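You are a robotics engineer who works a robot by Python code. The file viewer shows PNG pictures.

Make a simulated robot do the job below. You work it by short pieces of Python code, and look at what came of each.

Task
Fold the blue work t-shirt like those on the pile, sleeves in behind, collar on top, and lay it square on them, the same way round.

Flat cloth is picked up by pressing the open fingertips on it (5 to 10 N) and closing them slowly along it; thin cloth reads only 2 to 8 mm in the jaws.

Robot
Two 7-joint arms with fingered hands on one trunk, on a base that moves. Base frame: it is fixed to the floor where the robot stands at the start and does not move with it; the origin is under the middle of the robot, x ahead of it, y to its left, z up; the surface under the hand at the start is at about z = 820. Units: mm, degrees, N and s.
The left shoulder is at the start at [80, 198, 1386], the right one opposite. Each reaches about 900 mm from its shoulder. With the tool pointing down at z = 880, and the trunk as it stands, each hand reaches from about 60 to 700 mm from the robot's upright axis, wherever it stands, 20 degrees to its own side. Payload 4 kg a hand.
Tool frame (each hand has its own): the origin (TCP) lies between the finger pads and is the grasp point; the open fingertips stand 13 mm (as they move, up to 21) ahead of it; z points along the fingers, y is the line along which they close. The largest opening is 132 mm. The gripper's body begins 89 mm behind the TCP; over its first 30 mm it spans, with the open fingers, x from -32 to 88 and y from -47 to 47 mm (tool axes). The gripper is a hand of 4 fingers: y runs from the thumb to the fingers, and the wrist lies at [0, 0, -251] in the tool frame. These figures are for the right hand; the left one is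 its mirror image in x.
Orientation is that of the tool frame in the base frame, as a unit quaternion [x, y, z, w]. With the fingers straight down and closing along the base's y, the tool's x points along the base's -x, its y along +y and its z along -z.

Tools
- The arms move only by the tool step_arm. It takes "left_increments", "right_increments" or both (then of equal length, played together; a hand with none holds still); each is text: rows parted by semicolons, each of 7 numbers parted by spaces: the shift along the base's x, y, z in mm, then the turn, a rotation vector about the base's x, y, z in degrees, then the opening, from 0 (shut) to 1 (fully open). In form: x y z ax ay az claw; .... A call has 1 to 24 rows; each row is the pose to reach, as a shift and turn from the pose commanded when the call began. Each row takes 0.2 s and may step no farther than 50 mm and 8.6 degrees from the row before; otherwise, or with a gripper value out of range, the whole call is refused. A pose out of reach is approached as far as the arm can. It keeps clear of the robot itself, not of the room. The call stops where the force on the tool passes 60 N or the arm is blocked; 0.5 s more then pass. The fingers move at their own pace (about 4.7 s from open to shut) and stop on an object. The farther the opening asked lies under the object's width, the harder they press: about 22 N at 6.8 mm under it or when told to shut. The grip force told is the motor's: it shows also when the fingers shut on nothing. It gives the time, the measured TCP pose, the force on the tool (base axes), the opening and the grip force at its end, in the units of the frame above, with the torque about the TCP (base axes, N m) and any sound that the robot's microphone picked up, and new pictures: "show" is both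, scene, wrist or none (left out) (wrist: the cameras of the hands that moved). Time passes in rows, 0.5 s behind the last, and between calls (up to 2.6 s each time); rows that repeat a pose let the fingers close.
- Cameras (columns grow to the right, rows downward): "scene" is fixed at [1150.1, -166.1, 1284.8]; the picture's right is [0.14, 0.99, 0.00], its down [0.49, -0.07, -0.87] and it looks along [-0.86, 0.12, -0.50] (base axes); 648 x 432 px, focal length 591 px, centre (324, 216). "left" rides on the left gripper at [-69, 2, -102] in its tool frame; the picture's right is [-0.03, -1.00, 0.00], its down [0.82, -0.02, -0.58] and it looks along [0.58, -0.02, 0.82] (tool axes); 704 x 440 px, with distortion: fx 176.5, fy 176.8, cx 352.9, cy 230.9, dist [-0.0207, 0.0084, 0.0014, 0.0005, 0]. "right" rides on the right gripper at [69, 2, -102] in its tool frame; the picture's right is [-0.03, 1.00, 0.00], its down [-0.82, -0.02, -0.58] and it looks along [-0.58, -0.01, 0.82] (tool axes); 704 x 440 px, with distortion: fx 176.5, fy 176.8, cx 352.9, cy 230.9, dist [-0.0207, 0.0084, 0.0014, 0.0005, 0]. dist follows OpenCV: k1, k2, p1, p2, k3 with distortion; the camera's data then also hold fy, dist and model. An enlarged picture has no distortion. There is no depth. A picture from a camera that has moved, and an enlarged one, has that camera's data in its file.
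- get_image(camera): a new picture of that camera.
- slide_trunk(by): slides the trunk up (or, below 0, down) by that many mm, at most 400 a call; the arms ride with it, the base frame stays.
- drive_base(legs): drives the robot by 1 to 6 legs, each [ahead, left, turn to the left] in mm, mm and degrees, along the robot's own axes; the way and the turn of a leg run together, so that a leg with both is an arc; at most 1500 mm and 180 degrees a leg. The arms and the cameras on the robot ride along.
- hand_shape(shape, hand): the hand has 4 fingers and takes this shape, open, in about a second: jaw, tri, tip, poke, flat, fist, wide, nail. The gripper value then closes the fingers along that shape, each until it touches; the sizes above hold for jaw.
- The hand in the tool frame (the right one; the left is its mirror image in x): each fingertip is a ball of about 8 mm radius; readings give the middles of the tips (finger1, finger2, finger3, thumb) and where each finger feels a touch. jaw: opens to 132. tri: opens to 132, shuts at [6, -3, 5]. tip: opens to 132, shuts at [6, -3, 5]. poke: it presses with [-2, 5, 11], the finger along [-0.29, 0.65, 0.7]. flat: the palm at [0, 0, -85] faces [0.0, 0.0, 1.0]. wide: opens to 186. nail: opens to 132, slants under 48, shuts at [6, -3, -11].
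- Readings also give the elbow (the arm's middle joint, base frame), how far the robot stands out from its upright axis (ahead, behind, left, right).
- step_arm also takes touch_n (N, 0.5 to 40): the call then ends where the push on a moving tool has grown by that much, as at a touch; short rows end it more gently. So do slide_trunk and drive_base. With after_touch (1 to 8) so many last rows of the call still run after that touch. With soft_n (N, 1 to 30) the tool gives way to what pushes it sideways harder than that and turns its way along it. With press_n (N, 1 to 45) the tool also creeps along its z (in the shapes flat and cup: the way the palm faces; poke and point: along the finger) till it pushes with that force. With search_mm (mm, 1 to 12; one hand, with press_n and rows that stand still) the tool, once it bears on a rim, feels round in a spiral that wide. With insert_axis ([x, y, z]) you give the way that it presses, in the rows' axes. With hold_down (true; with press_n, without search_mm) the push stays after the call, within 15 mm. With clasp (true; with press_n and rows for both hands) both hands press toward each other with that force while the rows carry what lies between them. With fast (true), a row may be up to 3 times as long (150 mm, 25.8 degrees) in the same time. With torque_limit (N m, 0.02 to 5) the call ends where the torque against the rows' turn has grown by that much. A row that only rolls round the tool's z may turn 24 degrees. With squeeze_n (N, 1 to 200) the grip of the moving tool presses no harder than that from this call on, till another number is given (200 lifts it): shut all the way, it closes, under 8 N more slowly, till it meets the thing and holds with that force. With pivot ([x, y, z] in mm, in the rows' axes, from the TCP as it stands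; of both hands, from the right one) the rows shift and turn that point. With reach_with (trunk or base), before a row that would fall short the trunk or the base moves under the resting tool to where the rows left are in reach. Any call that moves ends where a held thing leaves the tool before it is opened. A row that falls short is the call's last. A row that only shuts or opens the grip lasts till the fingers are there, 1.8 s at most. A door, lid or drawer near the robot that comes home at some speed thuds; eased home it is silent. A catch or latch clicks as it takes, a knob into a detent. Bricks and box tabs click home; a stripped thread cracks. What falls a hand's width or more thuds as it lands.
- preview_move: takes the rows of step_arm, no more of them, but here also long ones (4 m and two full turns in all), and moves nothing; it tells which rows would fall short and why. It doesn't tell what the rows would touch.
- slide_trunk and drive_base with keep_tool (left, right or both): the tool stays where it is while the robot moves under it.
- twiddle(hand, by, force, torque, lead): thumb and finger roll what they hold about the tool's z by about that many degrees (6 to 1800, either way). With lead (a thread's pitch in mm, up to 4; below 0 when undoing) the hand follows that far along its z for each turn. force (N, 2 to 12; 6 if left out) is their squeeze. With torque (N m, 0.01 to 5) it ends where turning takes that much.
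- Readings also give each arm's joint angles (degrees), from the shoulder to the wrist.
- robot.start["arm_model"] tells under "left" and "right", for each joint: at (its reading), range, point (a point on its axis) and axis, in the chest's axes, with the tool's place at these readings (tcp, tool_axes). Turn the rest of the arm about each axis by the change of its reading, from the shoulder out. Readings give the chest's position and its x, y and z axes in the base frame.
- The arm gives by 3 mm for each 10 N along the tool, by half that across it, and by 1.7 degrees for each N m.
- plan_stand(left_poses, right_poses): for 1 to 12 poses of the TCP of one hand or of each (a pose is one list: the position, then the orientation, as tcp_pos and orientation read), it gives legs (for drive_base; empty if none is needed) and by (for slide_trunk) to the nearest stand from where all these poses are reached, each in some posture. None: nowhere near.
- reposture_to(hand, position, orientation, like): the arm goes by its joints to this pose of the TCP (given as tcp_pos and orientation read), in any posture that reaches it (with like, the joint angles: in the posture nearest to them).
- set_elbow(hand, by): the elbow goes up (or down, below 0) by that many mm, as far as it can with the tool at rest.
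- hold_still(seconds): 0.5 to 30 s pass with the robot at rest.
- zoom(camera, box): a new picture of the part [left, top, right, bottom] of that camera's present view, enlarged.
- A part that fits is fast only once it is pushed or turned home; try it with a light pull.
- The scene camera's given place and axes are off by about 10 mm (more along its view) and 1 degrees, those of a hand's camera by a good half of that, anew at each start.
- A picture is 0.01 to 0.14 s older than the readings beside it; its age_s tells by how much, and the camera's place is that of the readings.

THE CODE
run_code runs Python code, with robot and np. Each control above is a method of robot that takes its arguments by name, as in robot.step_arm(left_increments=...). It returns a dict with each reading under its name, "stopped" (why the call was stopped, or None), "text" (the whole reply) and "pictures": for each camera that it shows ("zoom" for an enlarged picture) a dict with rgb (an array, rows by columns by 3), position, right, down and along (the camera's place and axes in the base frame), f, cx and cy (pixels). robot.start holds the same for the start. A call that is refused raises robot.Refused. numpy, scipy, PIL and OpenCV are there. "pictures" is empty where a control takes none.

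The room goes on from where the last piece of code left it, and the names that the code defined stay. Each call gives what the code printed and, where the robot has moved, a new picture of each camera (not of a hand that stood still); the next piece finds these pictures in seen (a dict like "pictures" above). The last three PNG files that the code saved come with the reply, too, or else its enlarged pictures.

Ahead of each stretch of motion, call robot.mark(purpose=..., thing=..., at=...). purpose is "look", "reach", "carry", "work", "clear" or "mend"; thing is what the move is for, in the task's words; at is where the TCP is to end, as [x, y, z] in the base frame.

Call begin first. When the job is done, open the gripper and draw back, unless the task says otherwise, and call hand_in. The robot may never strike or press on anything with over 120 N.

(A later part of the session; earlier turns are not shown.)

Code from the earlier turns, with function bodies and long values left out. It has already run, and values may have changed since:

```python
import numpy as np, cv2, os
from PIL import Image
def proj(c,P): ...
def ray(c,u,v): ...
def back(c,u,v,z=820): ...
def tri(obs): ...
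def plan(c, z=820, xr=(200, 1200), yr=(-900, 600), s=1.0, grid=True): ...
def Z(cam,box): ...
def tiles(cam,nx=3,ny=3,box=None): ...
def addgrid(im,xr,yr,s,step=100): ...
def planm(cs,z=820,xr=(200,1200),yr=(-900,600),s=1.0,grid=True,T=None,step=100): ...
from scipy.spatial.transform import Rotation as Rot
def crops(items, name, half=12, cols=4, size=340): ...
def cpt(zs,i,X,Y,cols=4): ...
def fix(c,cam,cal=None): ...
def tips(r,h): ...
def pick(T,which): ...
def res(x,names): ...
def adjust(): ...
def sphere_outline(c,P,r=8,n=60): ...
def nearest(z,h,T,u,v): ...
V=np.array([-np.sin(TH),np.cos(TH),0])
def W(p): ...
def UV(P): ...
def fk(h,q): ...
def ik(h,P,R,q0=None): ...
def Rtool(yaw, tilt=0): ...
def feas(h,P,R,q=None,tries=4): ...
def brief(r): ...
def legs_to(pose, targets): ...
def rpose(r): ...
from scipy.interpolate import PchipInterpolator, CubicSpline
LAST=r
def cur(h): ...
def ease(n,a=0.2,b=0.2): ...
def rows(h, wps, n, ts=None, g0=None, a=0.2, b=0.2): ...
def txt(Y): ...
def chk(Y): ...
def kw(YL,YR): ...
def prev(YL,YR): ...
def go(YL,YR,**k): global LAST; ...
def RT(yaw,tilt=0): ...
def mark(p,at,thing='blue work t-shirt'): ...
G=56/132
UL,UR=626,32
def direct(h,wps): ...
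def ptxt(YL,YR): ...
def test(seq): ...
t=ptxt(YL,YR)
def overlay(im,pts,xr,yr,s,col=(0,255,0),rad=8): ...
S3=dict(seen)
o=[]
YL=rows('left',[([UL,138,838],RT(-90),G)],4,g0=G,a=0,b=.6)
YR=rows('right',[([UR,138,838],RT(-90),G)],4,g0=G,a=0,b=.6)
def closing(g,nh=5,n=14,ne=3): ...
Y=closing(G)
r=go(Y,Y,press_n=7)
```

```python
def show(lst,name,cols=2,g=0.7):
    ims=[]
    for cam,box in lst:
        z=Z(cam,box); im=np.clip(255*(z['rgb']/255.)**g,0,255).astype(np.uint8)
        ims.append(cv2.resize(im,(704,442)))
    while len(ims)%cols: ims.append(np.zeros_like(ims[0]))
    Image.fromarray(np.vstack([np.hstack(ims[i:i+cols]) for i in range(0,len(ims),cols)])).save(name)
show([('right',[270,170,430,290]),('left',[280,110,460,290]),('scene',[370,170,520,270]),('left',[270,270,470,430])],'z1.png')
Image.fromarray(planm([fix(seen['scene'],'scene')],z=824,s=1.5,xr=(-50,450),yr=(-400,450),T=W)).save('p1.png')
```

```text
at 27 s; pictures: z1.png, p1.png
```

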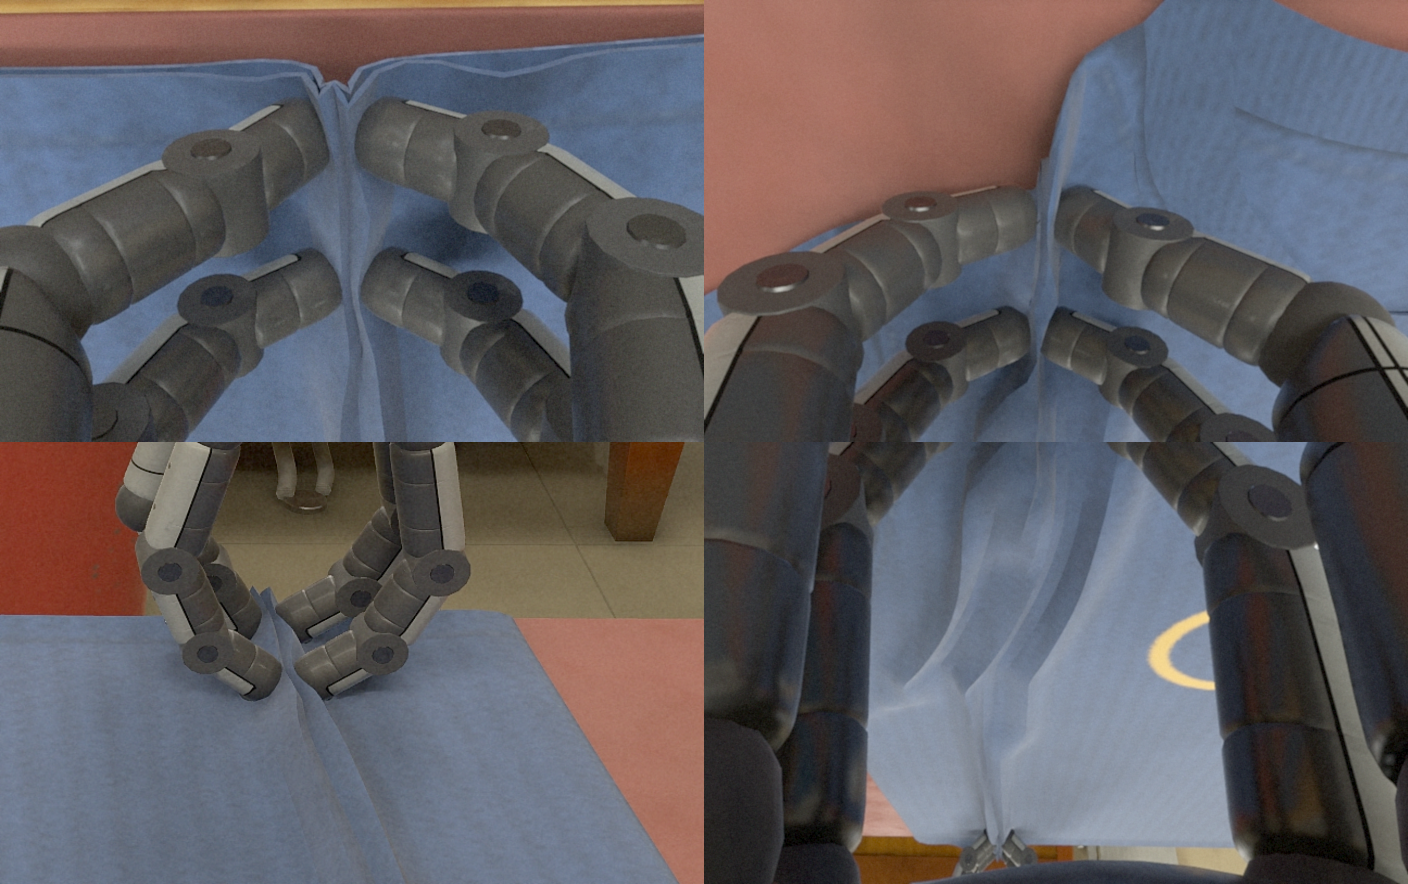

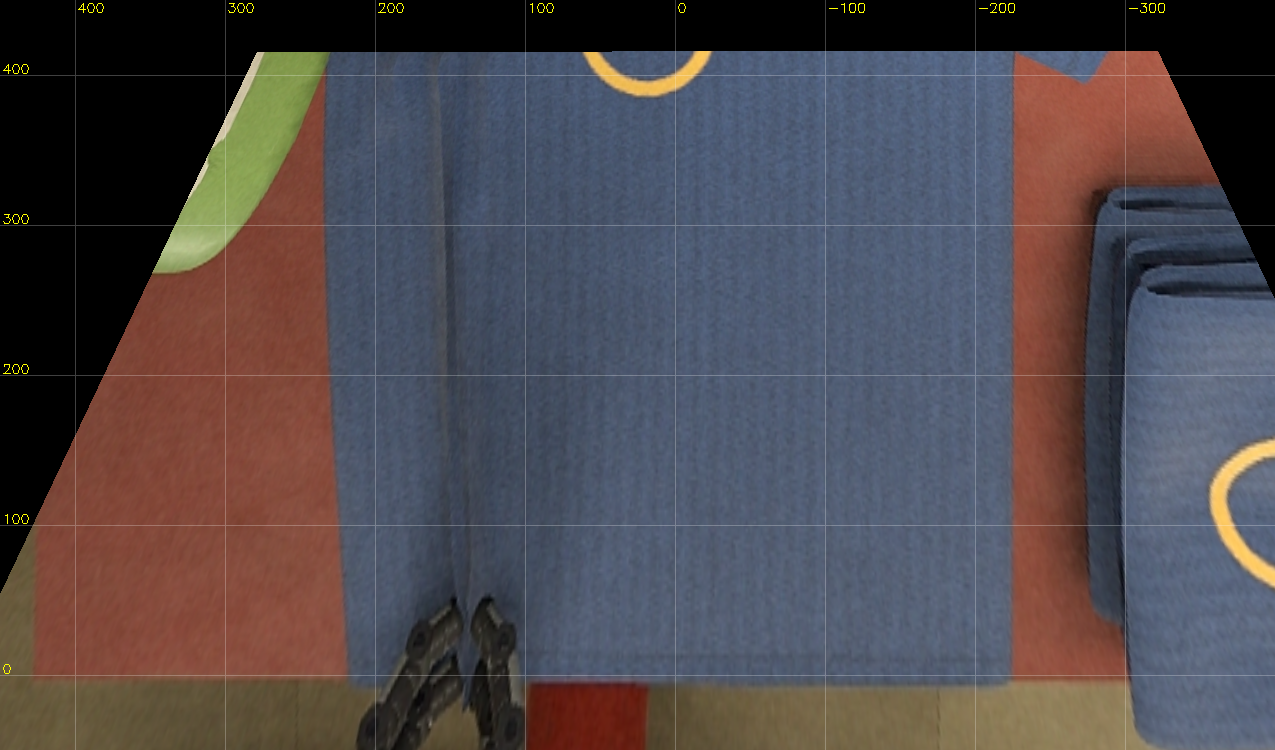

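```python
def both(seq,ul,ur,yaw=-90):
    return [([ul,v,z],RT(yaw,t),g) for v,z,t,g in seq],[([ur,v,z],RT(yaw,t),g) for v,z,t,g in seq]
wl,wr=both([(128,870,1,0),(60,970,9,0),(-20,1090,18,0)],UL+3,UR-2)
YL=rows('left',wl,22,g0=0); YR=rows('right',wr,22,g0=0)
t=ptxt(YL,YR); print(chk(YL),t)
if 'every row' in t:
    mark('work',[UR-2,-20,1090]); r=go(YL,YR)
```

```text
(np.float64(16.5), np.float64(1.3)) every row is in reach
stopped None
time_s 31.5
robot x, y, heading [809.0, 526.9, -97.9]
chest position [809.2, 526.2, 1387.5]
left_tcp_pos [994.1, -144.4, 1087.8]
left_contact_force [-1.1, 0.9, 0.9]
left_width 9.1
left_grasp_force 21.7
left_joint angles [9.4, 16.0, 50.0, 57.4, 133.3, 134.3, -57.9]
right_tcp_pos [401.6, -61.2, 1085.9]
right_contact_force [0.1, -1.1, -0.2]
right_width 10.4
right_grasp_force 21.8
right_joint angles [14.4, 13.4, 63.1, 40.6, 141.0, 124.3, -56.5]
left uv [ 628.5  -19.9 1087.8]
right uv [  30.2  -19.6 1085.9]
robot uv [352.2 619.3] -89.9
at 32 s; pictures: scene, right, left
```

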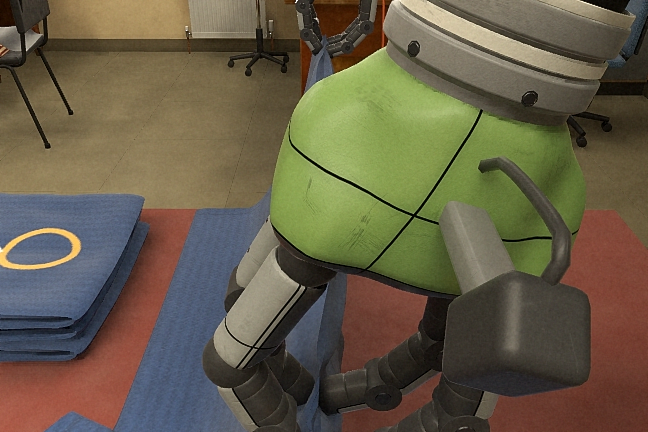

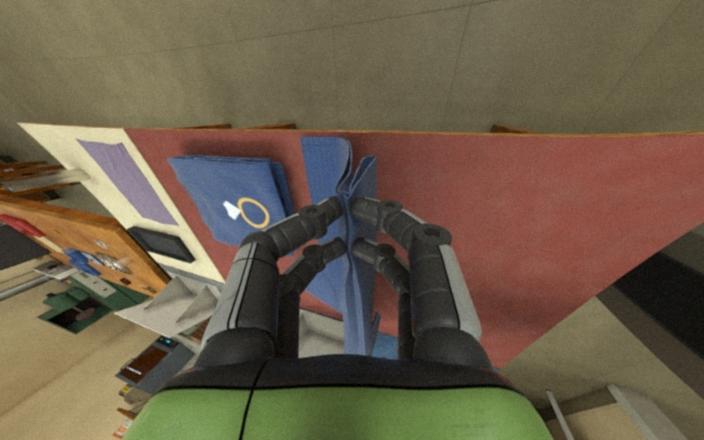

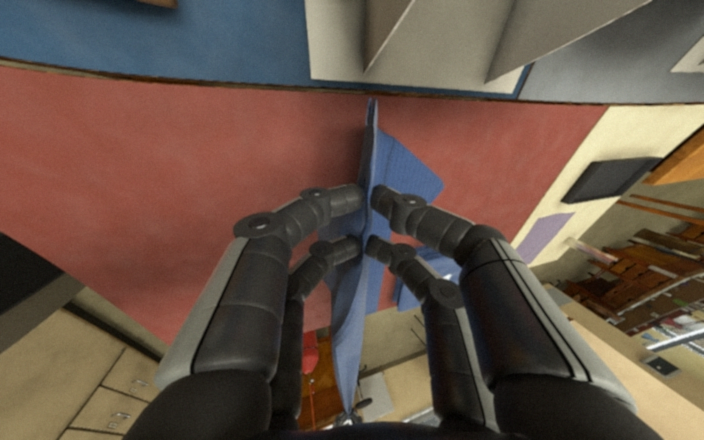

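```python
S4=dict(seen)
show([('right',[270,110,430,230]),('right',[280,230,430,360]),('left',[270,80,470,230]),('left',[260,240,440,430])],'z1.png')
show([('scene',[220,0,420,130]),('scene',[160,150,460,432])],'z2.png')
```

```text
at 32 s; pictures: z1.png, z2.png
```

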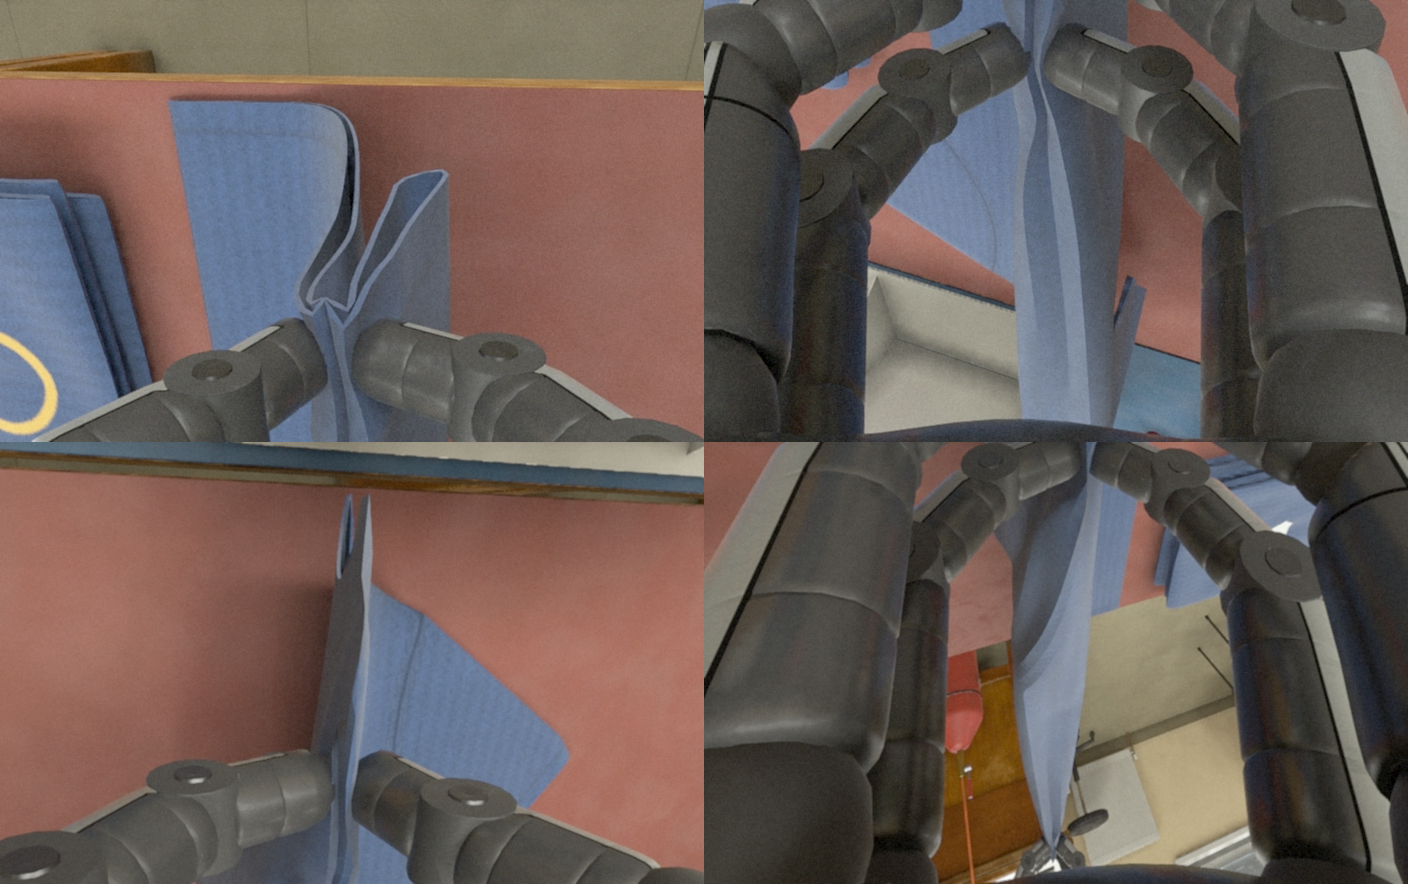

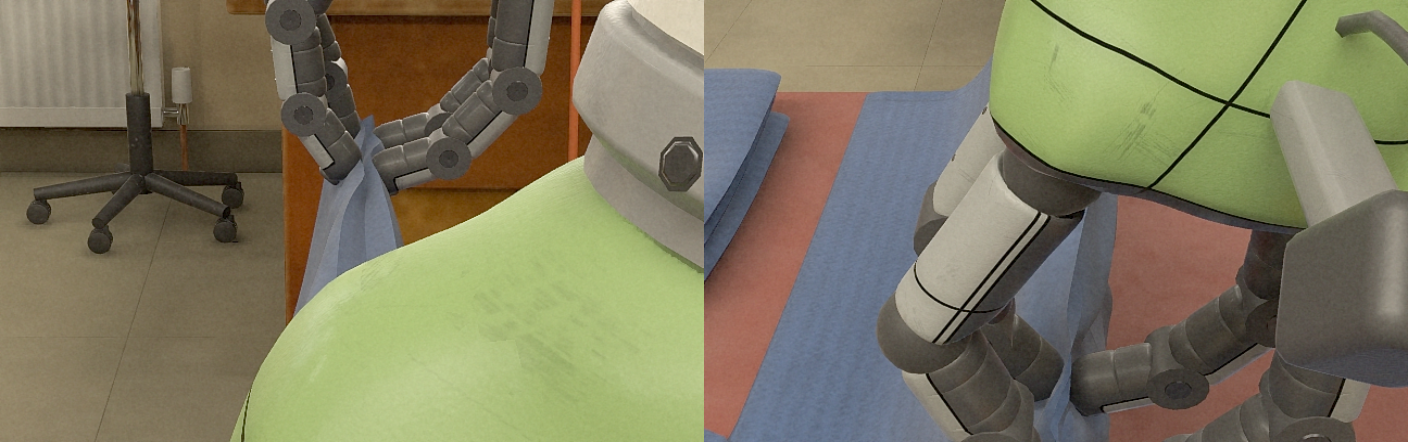

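```python
def hit(c,u,v,axis,val):
    o=UV(np.array(c['position'])); d=UV(np.array(c['position'])+ray(c,u,v))-o
    return np.round(o+d*(val-o[axis])/d[axis],1)
za=fix(Z('right',[270,110,430,230]),'right'); zb=fix(Z('right',[280,230,430,360]),'right')
print('cam',UV(za['position']))
print('flap corner',[hit(za,445,172,0,u) for u in (0,10,20)],hit(za,398,183,0,10))
print('far hem corner',hit(za,170,100,2,823))
print('sleeve?',[hit(zb,424,278,0,u) for u in (393,450,526)])
print('shoulder seam end',hit(zb,295,272,2,823))
show([('right',[340,290,400,345]),('left',[290,260,390,400]),('left',[330,85,410,150]),('left',[280,190,380,300])],'z1.png',g=.6)
```

```text
cam [ -46.51235779   15.98538407 1187.00779925]
flap corner [array([  0. , -24. , 976.4]), array([ 10. , -32.6, 931.1]), array([ 20. , -41.2, 885.9])] [ 10.  -45.5 951.9]
far hem corner [   3.2 -215.8  823. ]
sleeve? [array([393. ,  -7.5, 929.6]), array([450. , -10.5, 896.3]), array([526. , -14.6, 851.8])]
shoulder seam end [ 640.6 -172.6  823. ]
at 32 s; pictures: z1.png
```

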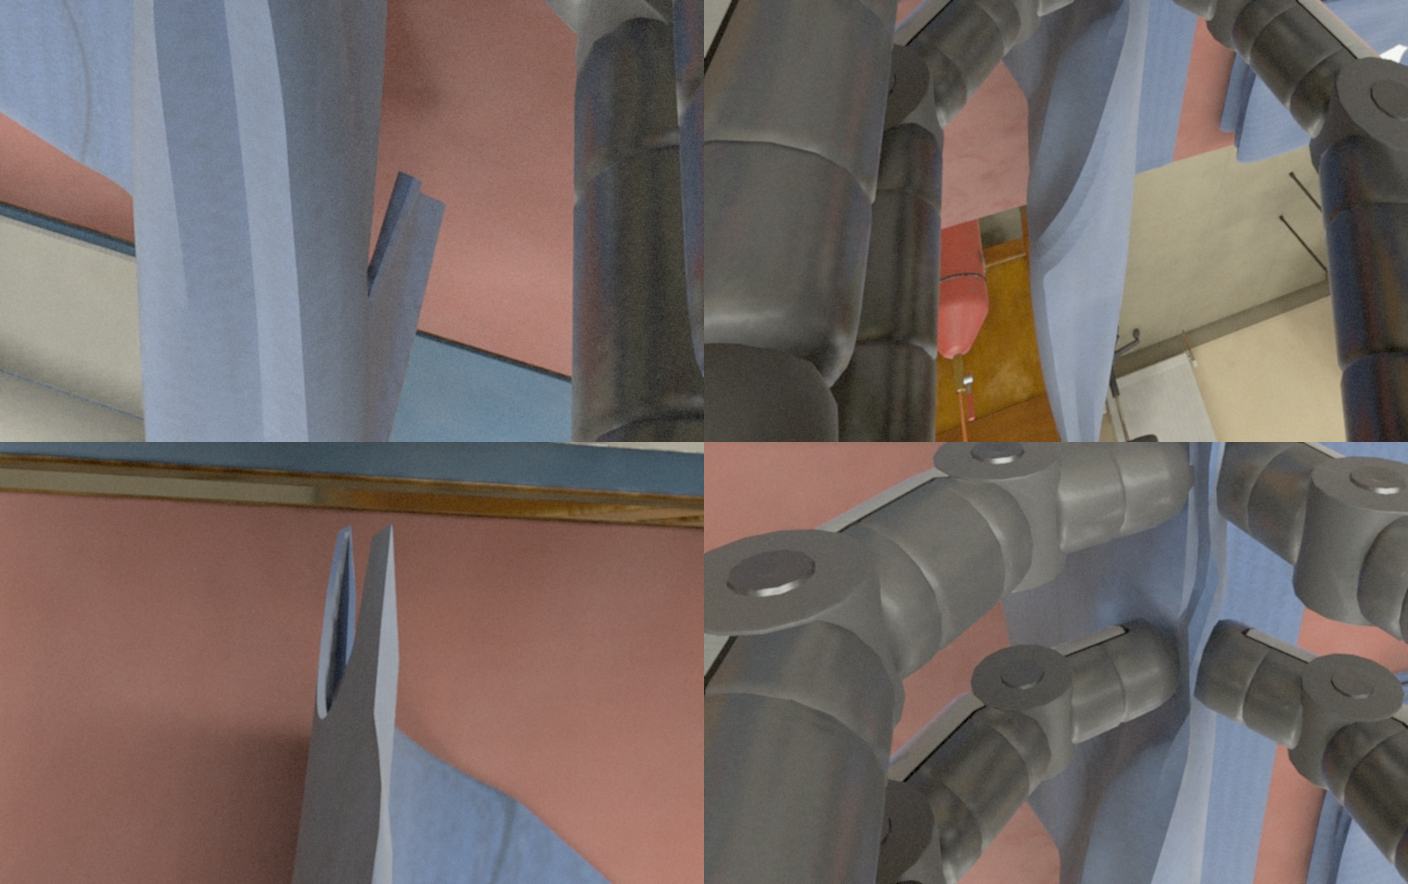

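```python
wl,wr=both([(5,1056,18,0),(50,1035,18,0),(110,985,17,0),(160,928,15,0),(205,905,14,0),(252,868,13,0),(282,846,12,0)],UL+3,UR-2)
YL=rows('left',wl,24,g0=0,a=.12,b=.15); YR=rows('right',wr,24,g0=0,a=.12,b=.15)
t=ptxt(YL,YR); print(chk(YL),t)
if 'every row' in t:
    mark('work',[UR-2,282,846]); r=go(YL,YR)
```

```text
(np.float64(18.5), np.float64(0.5)) every row is in reach
stopped stopped in row 22 (right hand): the arm was blocked (arm near the robot's body); the commanded pose is now the measured one
time_s 36.8
robot x, y, heading [809.0, 527.0, -97.9]
chest position [809.7, 528.9, 1383.0]
left_tcp_pos [1031.0, 113.5, 877.7]
left_contact_force [-0.5, 1.6, 1.5]
left_width 9.1
left_grasp_force 21.9
left_joint angles [18.0, -37.4, 43.6, 97.3, 147.9, 111.1, -53.5]
right_tcp_pos [437.2, 197.1, 877.3]
right_contact_force [1.7, 1.7, 1.5]
right_width 10.4
right_grasp_force 21.8
right_joint angles [27.5, -42.4, 57.8, 84.2, 152.9, 106.1, -60.6]
left uv [629.3 240.6 877.7]
right uv [ 29.7 241.1 877.3]
robot uv [352.2 619.4] -89.9
at 37 s; pictures: scene, right, left
```

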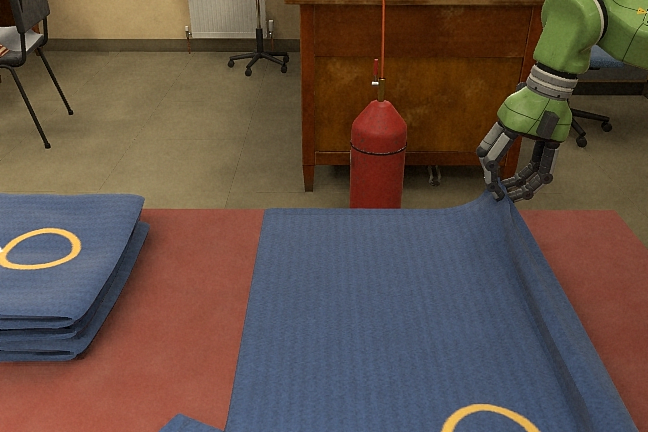

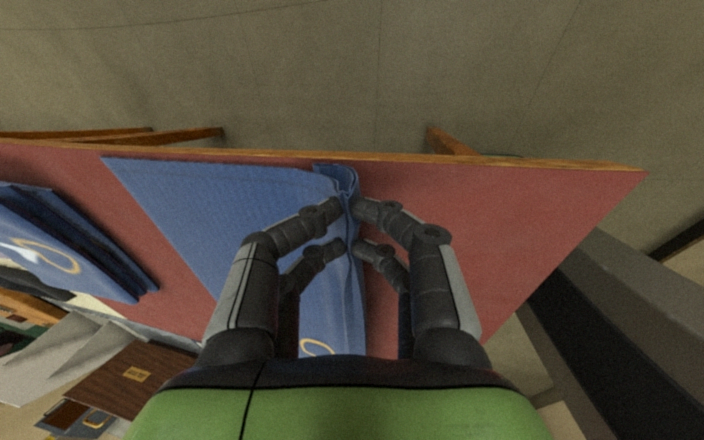

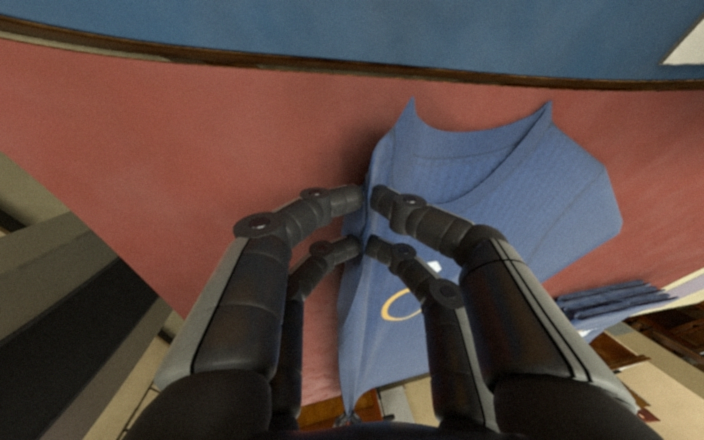

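```python
print(r['right_elbow'],r['left_elbow'],UV(np.array(r['right_elbow'])),UV(np.array(r['left_elbow'])))
show([('right',[280,130,420,230]),('scene',[430,150,600,280]),('left',[300,80,470,230]),('left',[290,260,450,430])],'z1.png')
for end in [(275,846,2),(270,846,5),(262,846,8)]:
    wl,wr=both([end+(0,)],UL+3,UR-2)
    YL=rows('left',wl,6,g0=0); YR=rows('right',wr,6,g0=0); print(end,ptxt(YL,YR))
```

```text
[623.0, 507.0, 1107.0] [986.0, 471.0, 1087.0] [ 170.7213416   573.76944712 1107.        ] [ 535.20748205  588.42732626 1087.        ]
(275, 846, 2) every row is in reach
(270, 846, 5) every row is in reach
(262, 846, 8) every row is in reach
at 40 s; pictures: scene, z1.png
```

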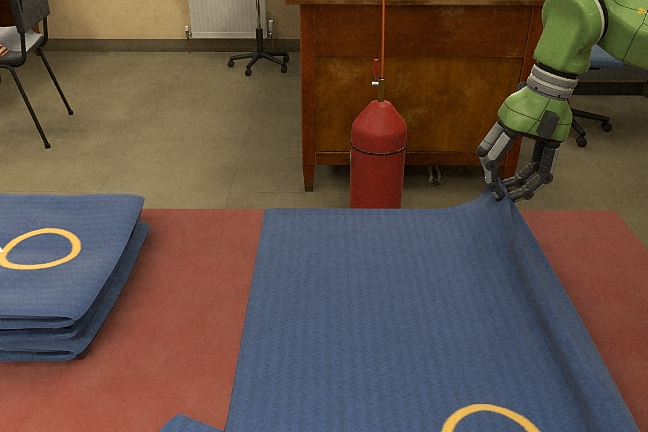

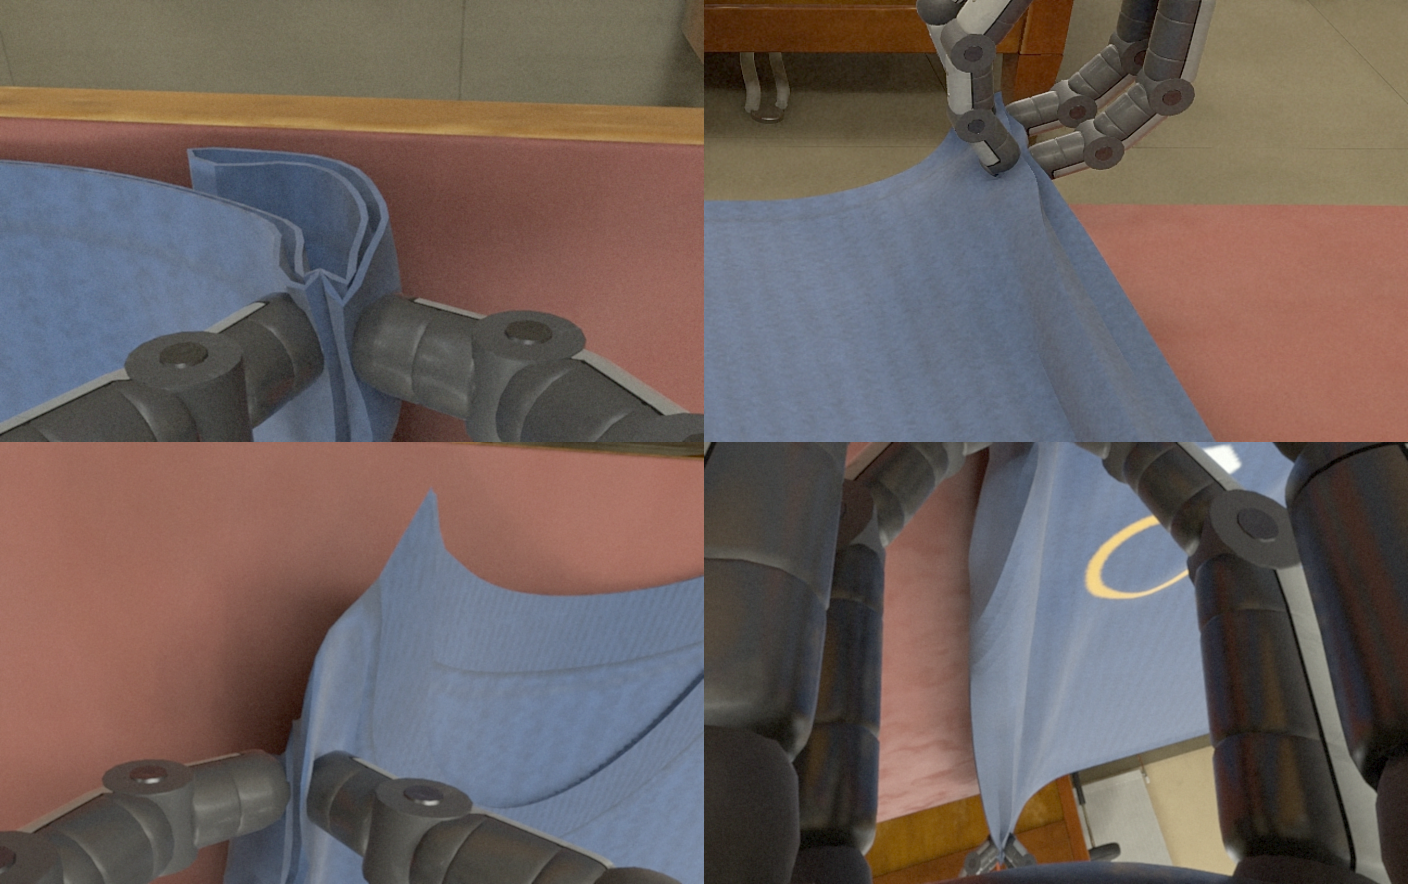

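```python
wl,wr=both([(272,844,2,0)],UL+3,UR-2)
YL=rows('left',wl,6,g0=0); YR=rows('right',wr,6,g0=0)
mark('work',[UR-2,272,844]); r=go(YL,YR)
if not r['stopped']:
    show([('right',[280,130,420,230]),('scene',[470,150,640,280]),('left',[300,80,470,230]),('left',[290,260,450,430])],'z1.png')
    def release(h,u,seq,nopen,g1,n,ts=None,shift=(0,0,0),yaw=-90):
        Y0=np.zeros((nopen,7)); Y0[:,6]=np.linspace(0.08,g1,nopen+1)[1:]
        d=W(np.array(shift,float))-W(np.zeros(3)); Y0[:,:3]=np.outer(np.arange(1,nopen+1)/nopen,d)
        p0,r0,g=cur(h)
        P=[d]+[W([u,v,z])-p0 for v,z,t,g in seq]
        A=[np.zeros(3)]+[np.degrees((Rot.from_matrix(RT(yaw,t))*r0.inv()).as_rotvec()) for v,z,t,g in seq]
        X=np.hstack([P,A,np.array([g1]+[s[3] for s in seq])[:,None]])
        dd=np.linalg.norm(np.diff(X[:,:3],axis=0),axis=1); ts=np.concatenate([[0],np.cumsum(dd)])/dd.sum()
        return np.vstack([Y0,PchipInterpolator(ts,X)(ease(n,.35,.2))])
    seq=[(276,880,0,G),(240,935,0,G),(150,965,0,G)]
    YL=release('left',UL+2,seq,7,0.33,12,shift=(0,5,2)); YR=release('right',UR-1,seq,7,0.33,12,shift=(0,5,2))
    t=ptxt(YL,YR); print(chk(YL),t)
    if 'every row' in t:
        mark('clear',[UR,150,965]); r=go(YL,YR)
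```

```text
stopped None
time_s 41.8
robot x, y, heading [809.0, 526.9, -97.9]
chest position [809.7, 529.5, 1383.1]
left_tcp_pos [1035.0, 144.2, 844.1]
left_contact_force [-0.3, -0.2, 2.1]
left_width 9.1
left_grasp_force 21.6
left_joint angles [16.7, -35.3, 44.3, 89.5, 140.2, 118.8, -56.8]
right_tcp_pos [441.4, 227.5, 844.4]
right_contact_force [3.1, -0.2, -1.2]
right_width 9.9
right_grasp_force 22.5
right_joint angles [25.6, -39.4, 58.4, 75.8, 143.6, 113.5, -62.7]
left uv [629.  271.6 844.1]
right uv [ 29.6 271.8 844.4]
robot uv [352.2 619.3] -89.9
(np.float64(22.1), np.float64(0.9)) every row is in reach
stopped None
time_s 47.7
robot x, y, heading [809.0, 526.9, -97.9]
chest position [809.4, 527.9, 1383.0]
left_tcp_pos [1016.7, 24.2, 965.2]
left_contact_force [-1.1, 1.5, 0.9]
left_width 53.8
left_grasp_force 0.1
left_joint angles [11.3, -15.6, 63.2, 64.8, 120.3, 147.5, -71.1]
right_tcp_pos [426.2, 106.7, 965.5]
right_contact_force [0.8, 0.5, 0.3]
right_width 55.7
right_grasp_force 0.0
right_joint angles [17.7, -16.7, 71.6, 53.6, 126.7, 139.4, -71.5]
left uv [627.5 150.2 965.2]
right uv [ 31.3 150.1 965.5]
robot uv [352.2 619.3] -89.9
at 48 s; pictures: scene, right, left, z1.png
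```

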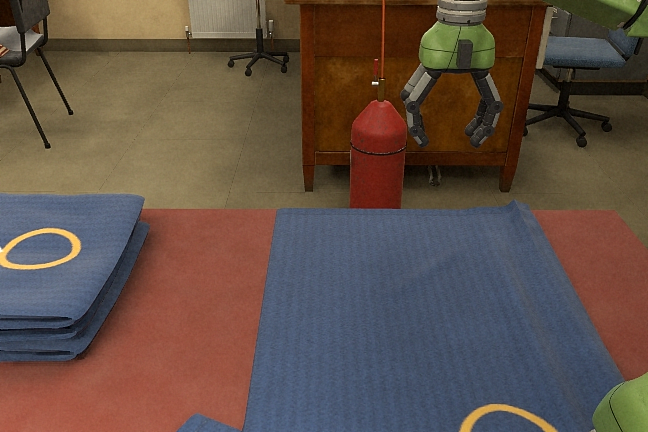

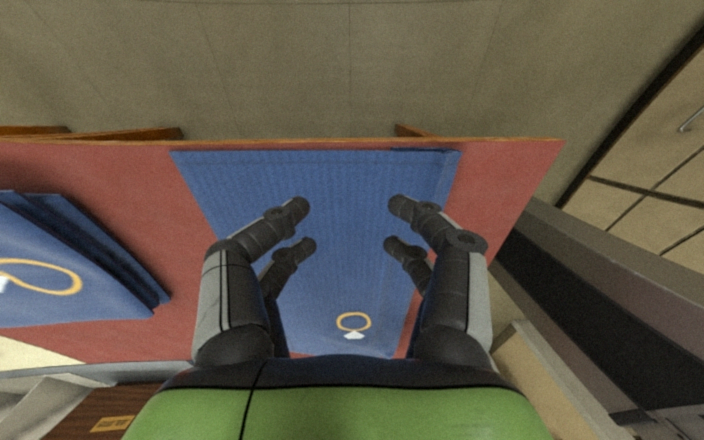

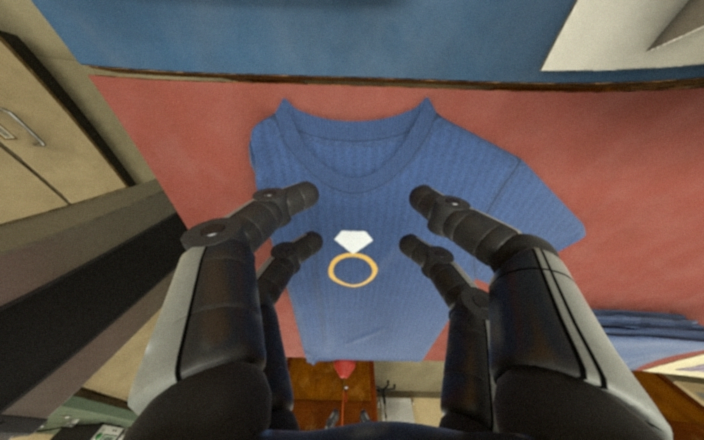

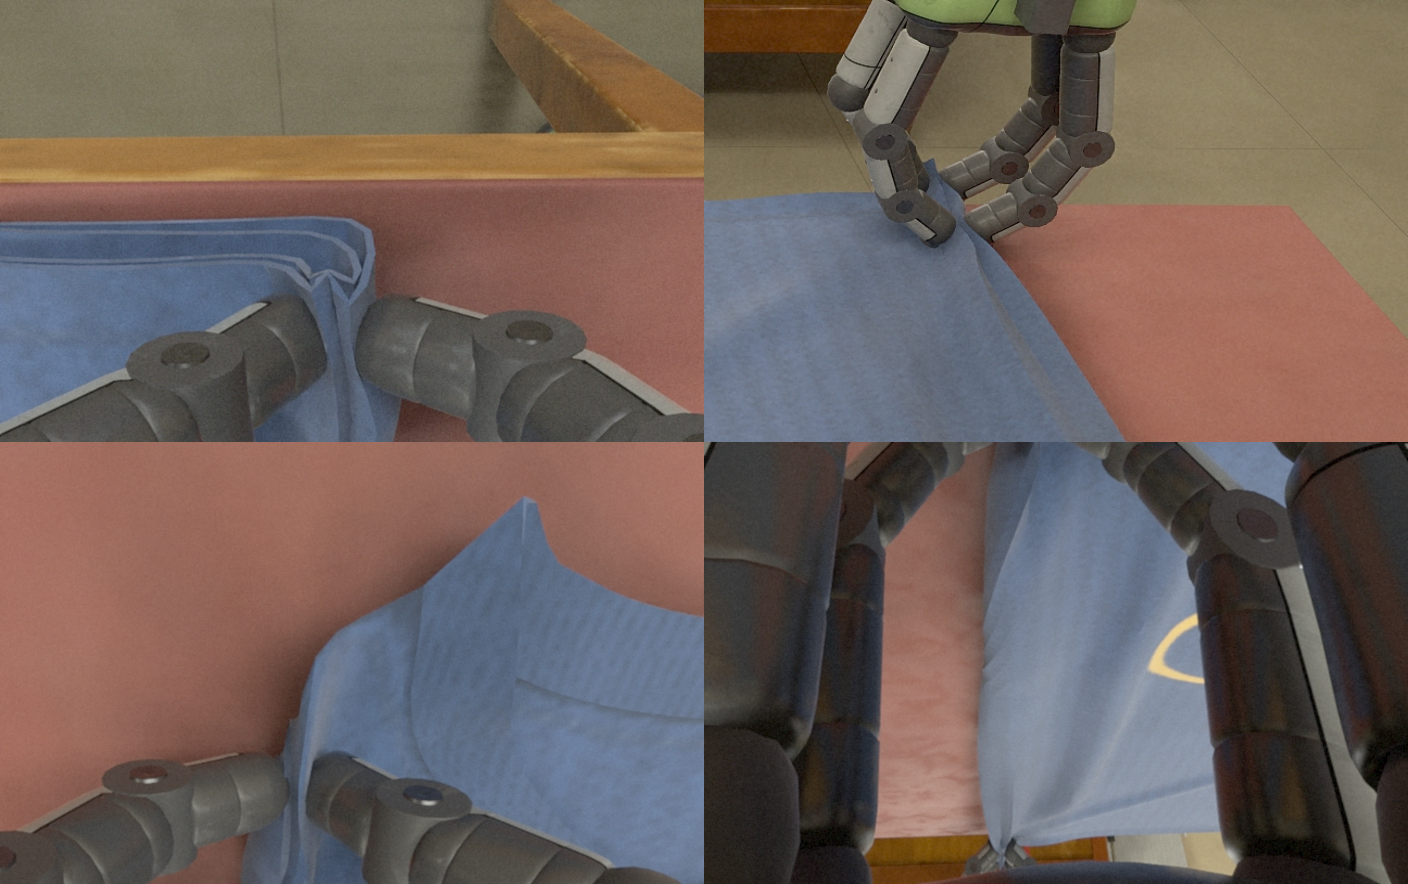

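```python
S5=dict(seen)
def views(h,nx=3,ny=3,box=None):
    full=robot.get_image(camera=h)['pictures'][h]
    return [fix(c,h) for c in [full]+tiles(h,nx,ny,box)]
VL5=views('left',3,3,[200,70,620,380]); VR5=views('right',3,3,[150,130,500,370]); VS5=views('scene',2,2,[160,180,648,432])
xr=(-30,730); yr=(-260,360); s=1.1
Image.fromarray(np.hstack([planm(VL5,z=826,s=s,xr=xr,yr=yr,T=W),planm(VR5,z=826,s=s,xr=xr,yr=yr,T=W)])).save('p1.png')
Image.fromarray(planm(VS5,z=826,s=1.8,xr=(-50,430),yr=yr,T=W,step=50)).save('p2.png')
show([('right',[370,130,480,200]),('scene',[450,180,620,300]),('left',[225,90,345,200]),('scene',[480,290,648,432])],'z1.png')
```

```text
at 48 s; pictures: p1.png, p2.png, z1.png
```

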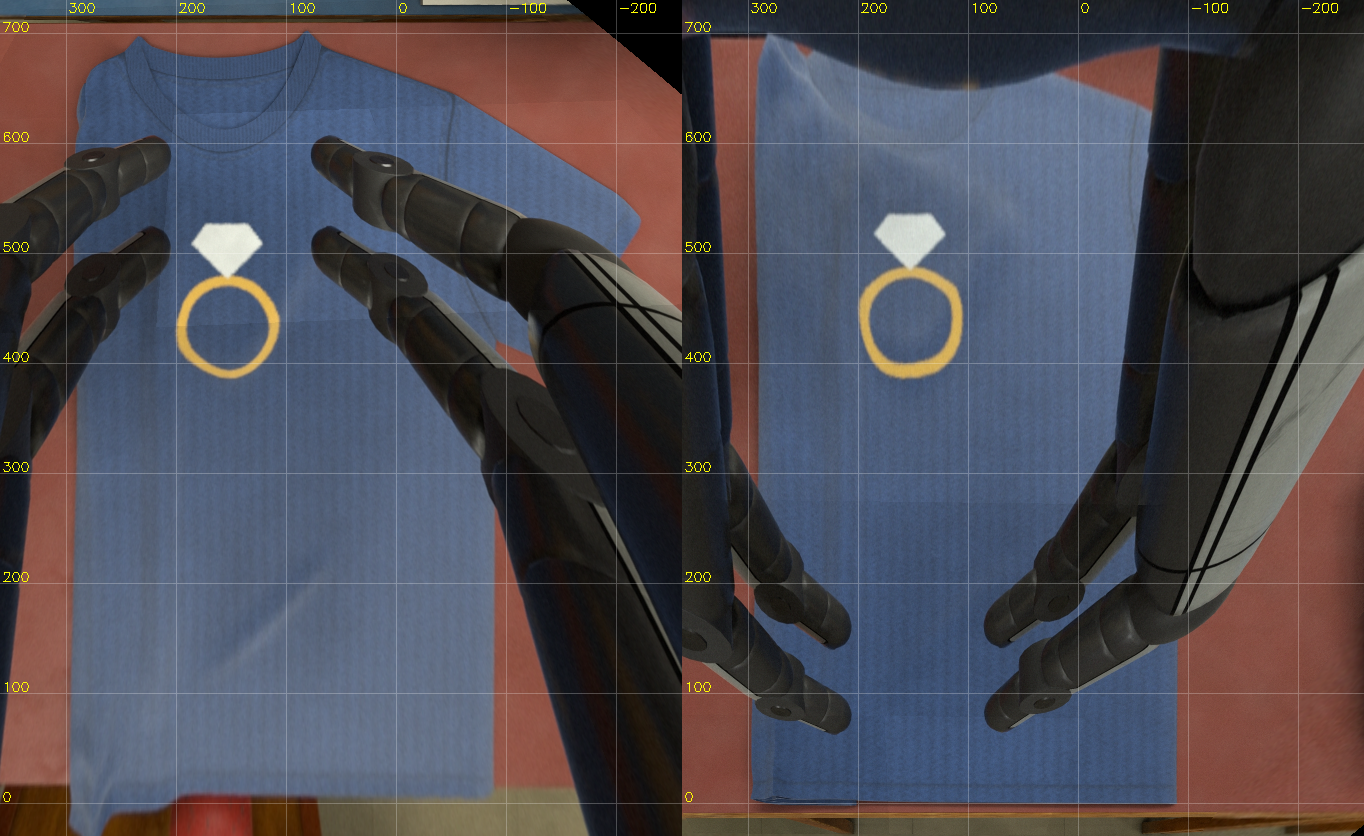

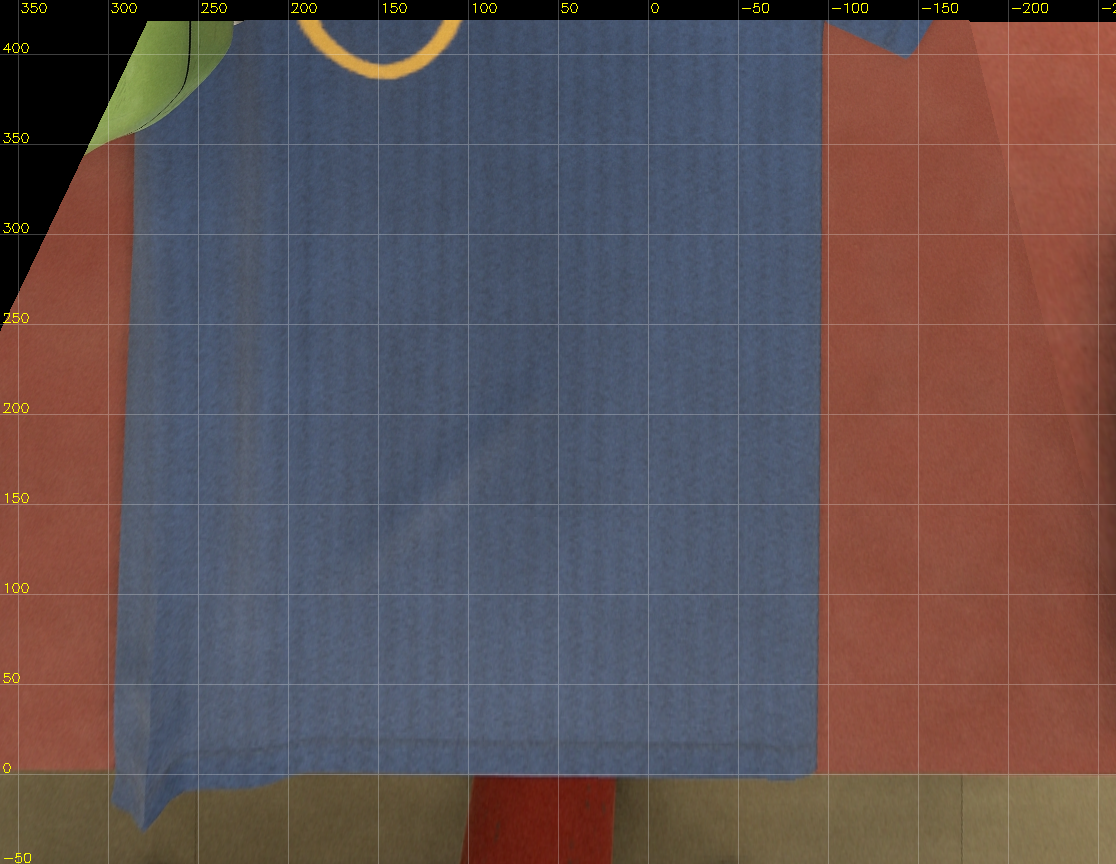

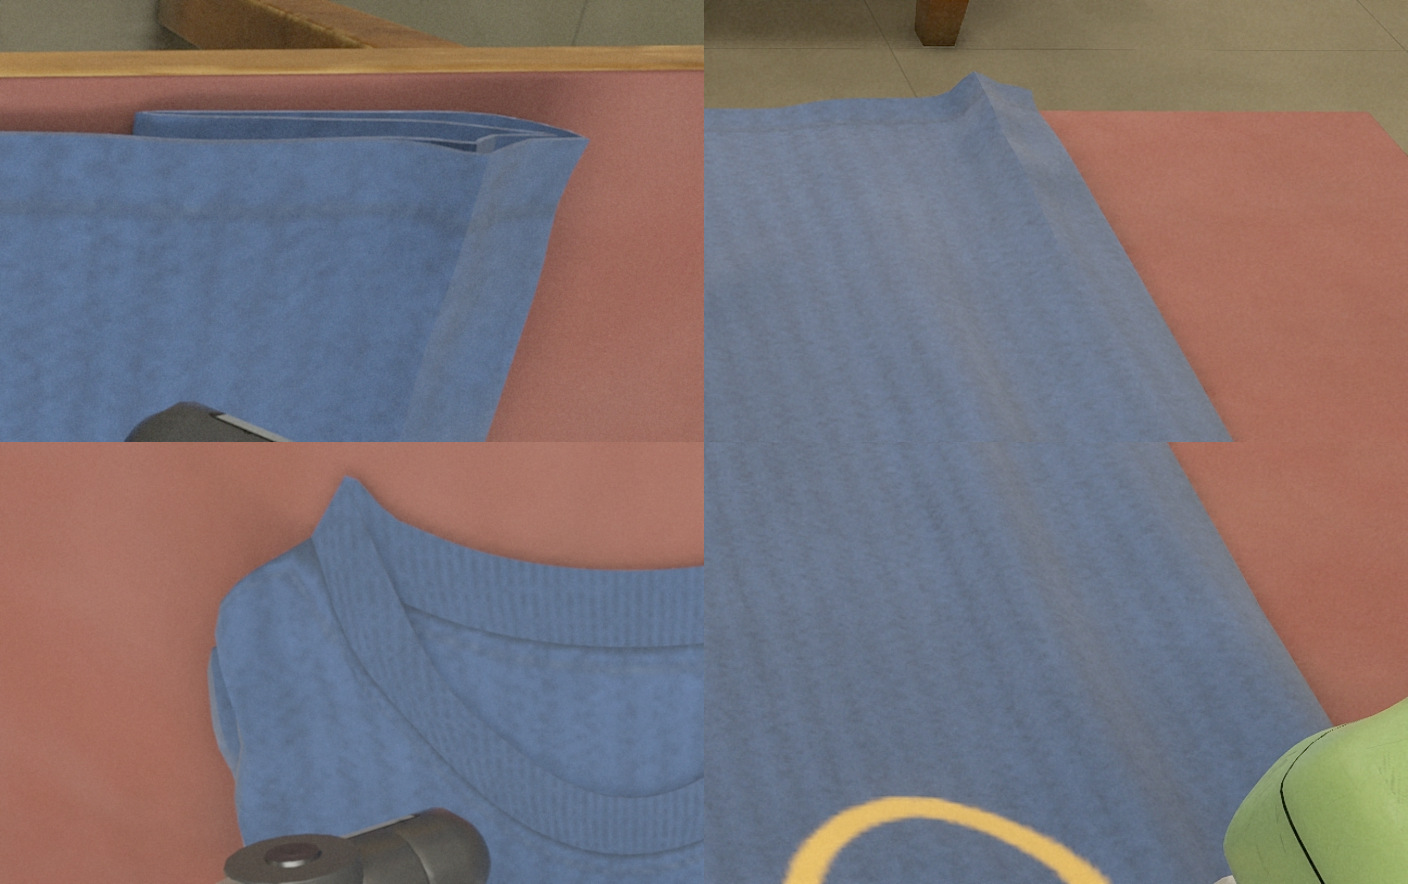

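```python
VP=22
wl,wr=both([(60,915,0,G),(VP,862,0,G),(VP,838,0,G)],UL,UR)
YL=rows('left',wl,13,g0=G,b=.4); YR=rows('right',wr,13,g0=G,b=.4)
t=ptxt(YL,YR); print(chk(YL),t)
def testR(top):
    seq=[(60,915,0),(VP,838,0),(VP+24,834,0),(100,890,2),(170,960,9),(230,1020,top[2]*.7),top]
    YL=direct('left',[([UL,v,z],RT(-90,t),G) for v,z,t in seq]); YR=direct('right',[([UR,v,z],RT(-90,t),G) for v,z,t in seq])
    return ptxt(YL,YR)[:260]
for top in [(275,1075,15),(275,1075,22),(275,1075,30),(320,1075,22),(320,1075,30),(300,1075,25)]: print(top,testR(top))
```

```text
(np.float64(20.6), np.float64(0.1)) every row is in reach
(275, 1075, 15) left hand would fall short: row 7 (row 7: the arm would meet the robot's body; short by 47.0 mm and 3.0 degrees; no clear posture reaches the last pose from here; it does with the base 71.0 mm ahead and 71.0 to the left; it does with the tool turned by [-2.0, 
(275, 1075, 22) left hand would fall short: row 7 (row 7: the arm would meet the robot's body; short by 24.0 mm and 2.0 degrees; another posture of the arm reaches the last pose; with reach_with the robot looks for a place from which the rows are in reach)
(275, 1075, 30) every row is in reach
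(320, 1075, 22) left hand would fall short: row 7 (row 7: the arm would meet the robot's body; short by 57.0 mm and 3.0 degrees; no clear posture reaches the last pose from here; it does with the base 0.0 mm ahead and 100.0 to the left; it does with the tool turned by [-9.0, 
(320, 1075, 30) left hand would fall short: row 7 (row 7: the arm would meet the robot's body; short by 12.0 mm and 1.0 degrees; no clear posture reaches the last pose from here; it does with the base 0.0 mm ahead and 100.0 to the left; it does with the tool turned by [-9.0, 
(300, 1075, 25) left hand would fall short: row 7 (row 7: the arm would meet the robot's body; short by 11.0 mm and 1.0 degrees; another posture of the arm reaches the last pose; with reach_with the robot looks for a place from which the rows are in reach)
right hand would fa
at 48 s; pictures: scene
```

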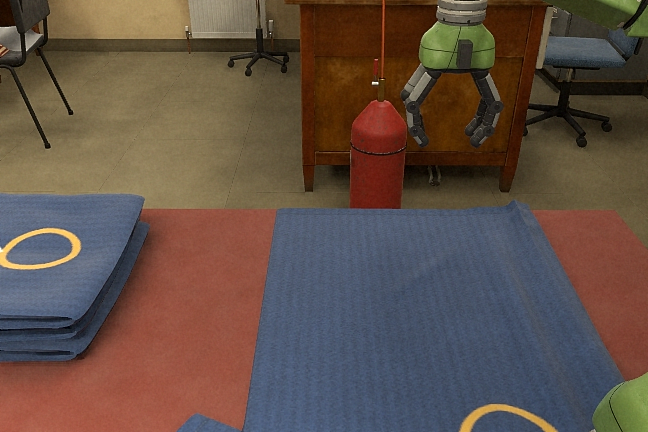

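```python
YL=rows('left',wl,13,g0=G,b=.4); YR=rows('right',wr,13,g0=G,b=.4)
mark('reach',[UR,VP,836]); r=go(YL,YR)
if not r['stopped']:
    S6=dict(seen)
    o=[]
    for h,xr in (('left',(540,720)),('right',(-30,150))):
        yr=(-120,200); im=planm([fix(r['pictures'][h],h)] if h in r['pictures'] else [fix(robot.get_image(camera=h)['pictures'][h],h)],z=824,s=3,xr=xr,yr=yr,T=W,step=50)
        o.append(overlay(im,UV(tips(LAST,h)),xr,yr,3))
    Image.fromarray(np.vstack(o)).save('p1.png')
    Y=closing(G,nh=3,n=14,ne=2); Y[:,:3]=np.outer((G-Y[:,6])/G*24,V)
    mark('reach',[UR,VP+24,834]); r=go(Y,Y,press_n=7)
    show([('right',[270,170,430,290]),('left',[280,110,460,290]),('scene',[300,170,450,270]),('left',[270,270,470,430])],'z1.png')
```

```text
stopped None
time_s 50.9
robot x, y, heading [809.0, 526.9, -97.9]
chest position [809.3, 526.4, 1383.1]
left_tcp_pos [997.5, -102.7, 837.3]
left_contact_force [-0.2, 0.9, 1.6]
left_width 53.8
left_grasp_force 0.1
left_joint angles [8.5, 26.6, 18.8, 41.9, 146.9, 105.5, -41.8]
right_tcp_pos [408.8, -20.9, 837.2]
right_contact_force [1.0, 1.3, 0.3]
right_width 55.7
right_grasp_force 0.0
right_joint angles [13.3, 28.1, 23.5, 32.2, 148.9, 100.7, -44.5]
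left uv [626.1  21.9 837.3]
right uv [ 31.8  21.3 837.2]
robot uv [352.2 619.3] -89.9
stopped None
time_s 54.8
robot x, y, heading [809.0, 526.9, -97.9]
chest position [809.3, 527.9, 1383.1]
left_tcp_pos [1001.4, -80.8, 833.3]
left_contact_force [-1.7, -1.5, 7.6]
left_width 14.7
left_grasp_force 21.8
left_joint angles [9.0, 19.7, 22.5, 47.3, 145.8, 108.0, -43.5]
right_tcp_pos [411.7, 0.9, 833.1]
right_contact_force [0.7, -1.3, 6.7]
right_width 14.1
right_grasp_force 22.1
right_joint angles [13.7, 20.3, 28.4, 37.5, 147.5, 103.3, -45.7]
left uv [626.9  44.1 833.3]
right uv [ 31.6  43.3 833.1]
robot uv [352.2 619.3] -89.9
at 55 s; pictures: scene, right, left, p1.png, z1.png
```

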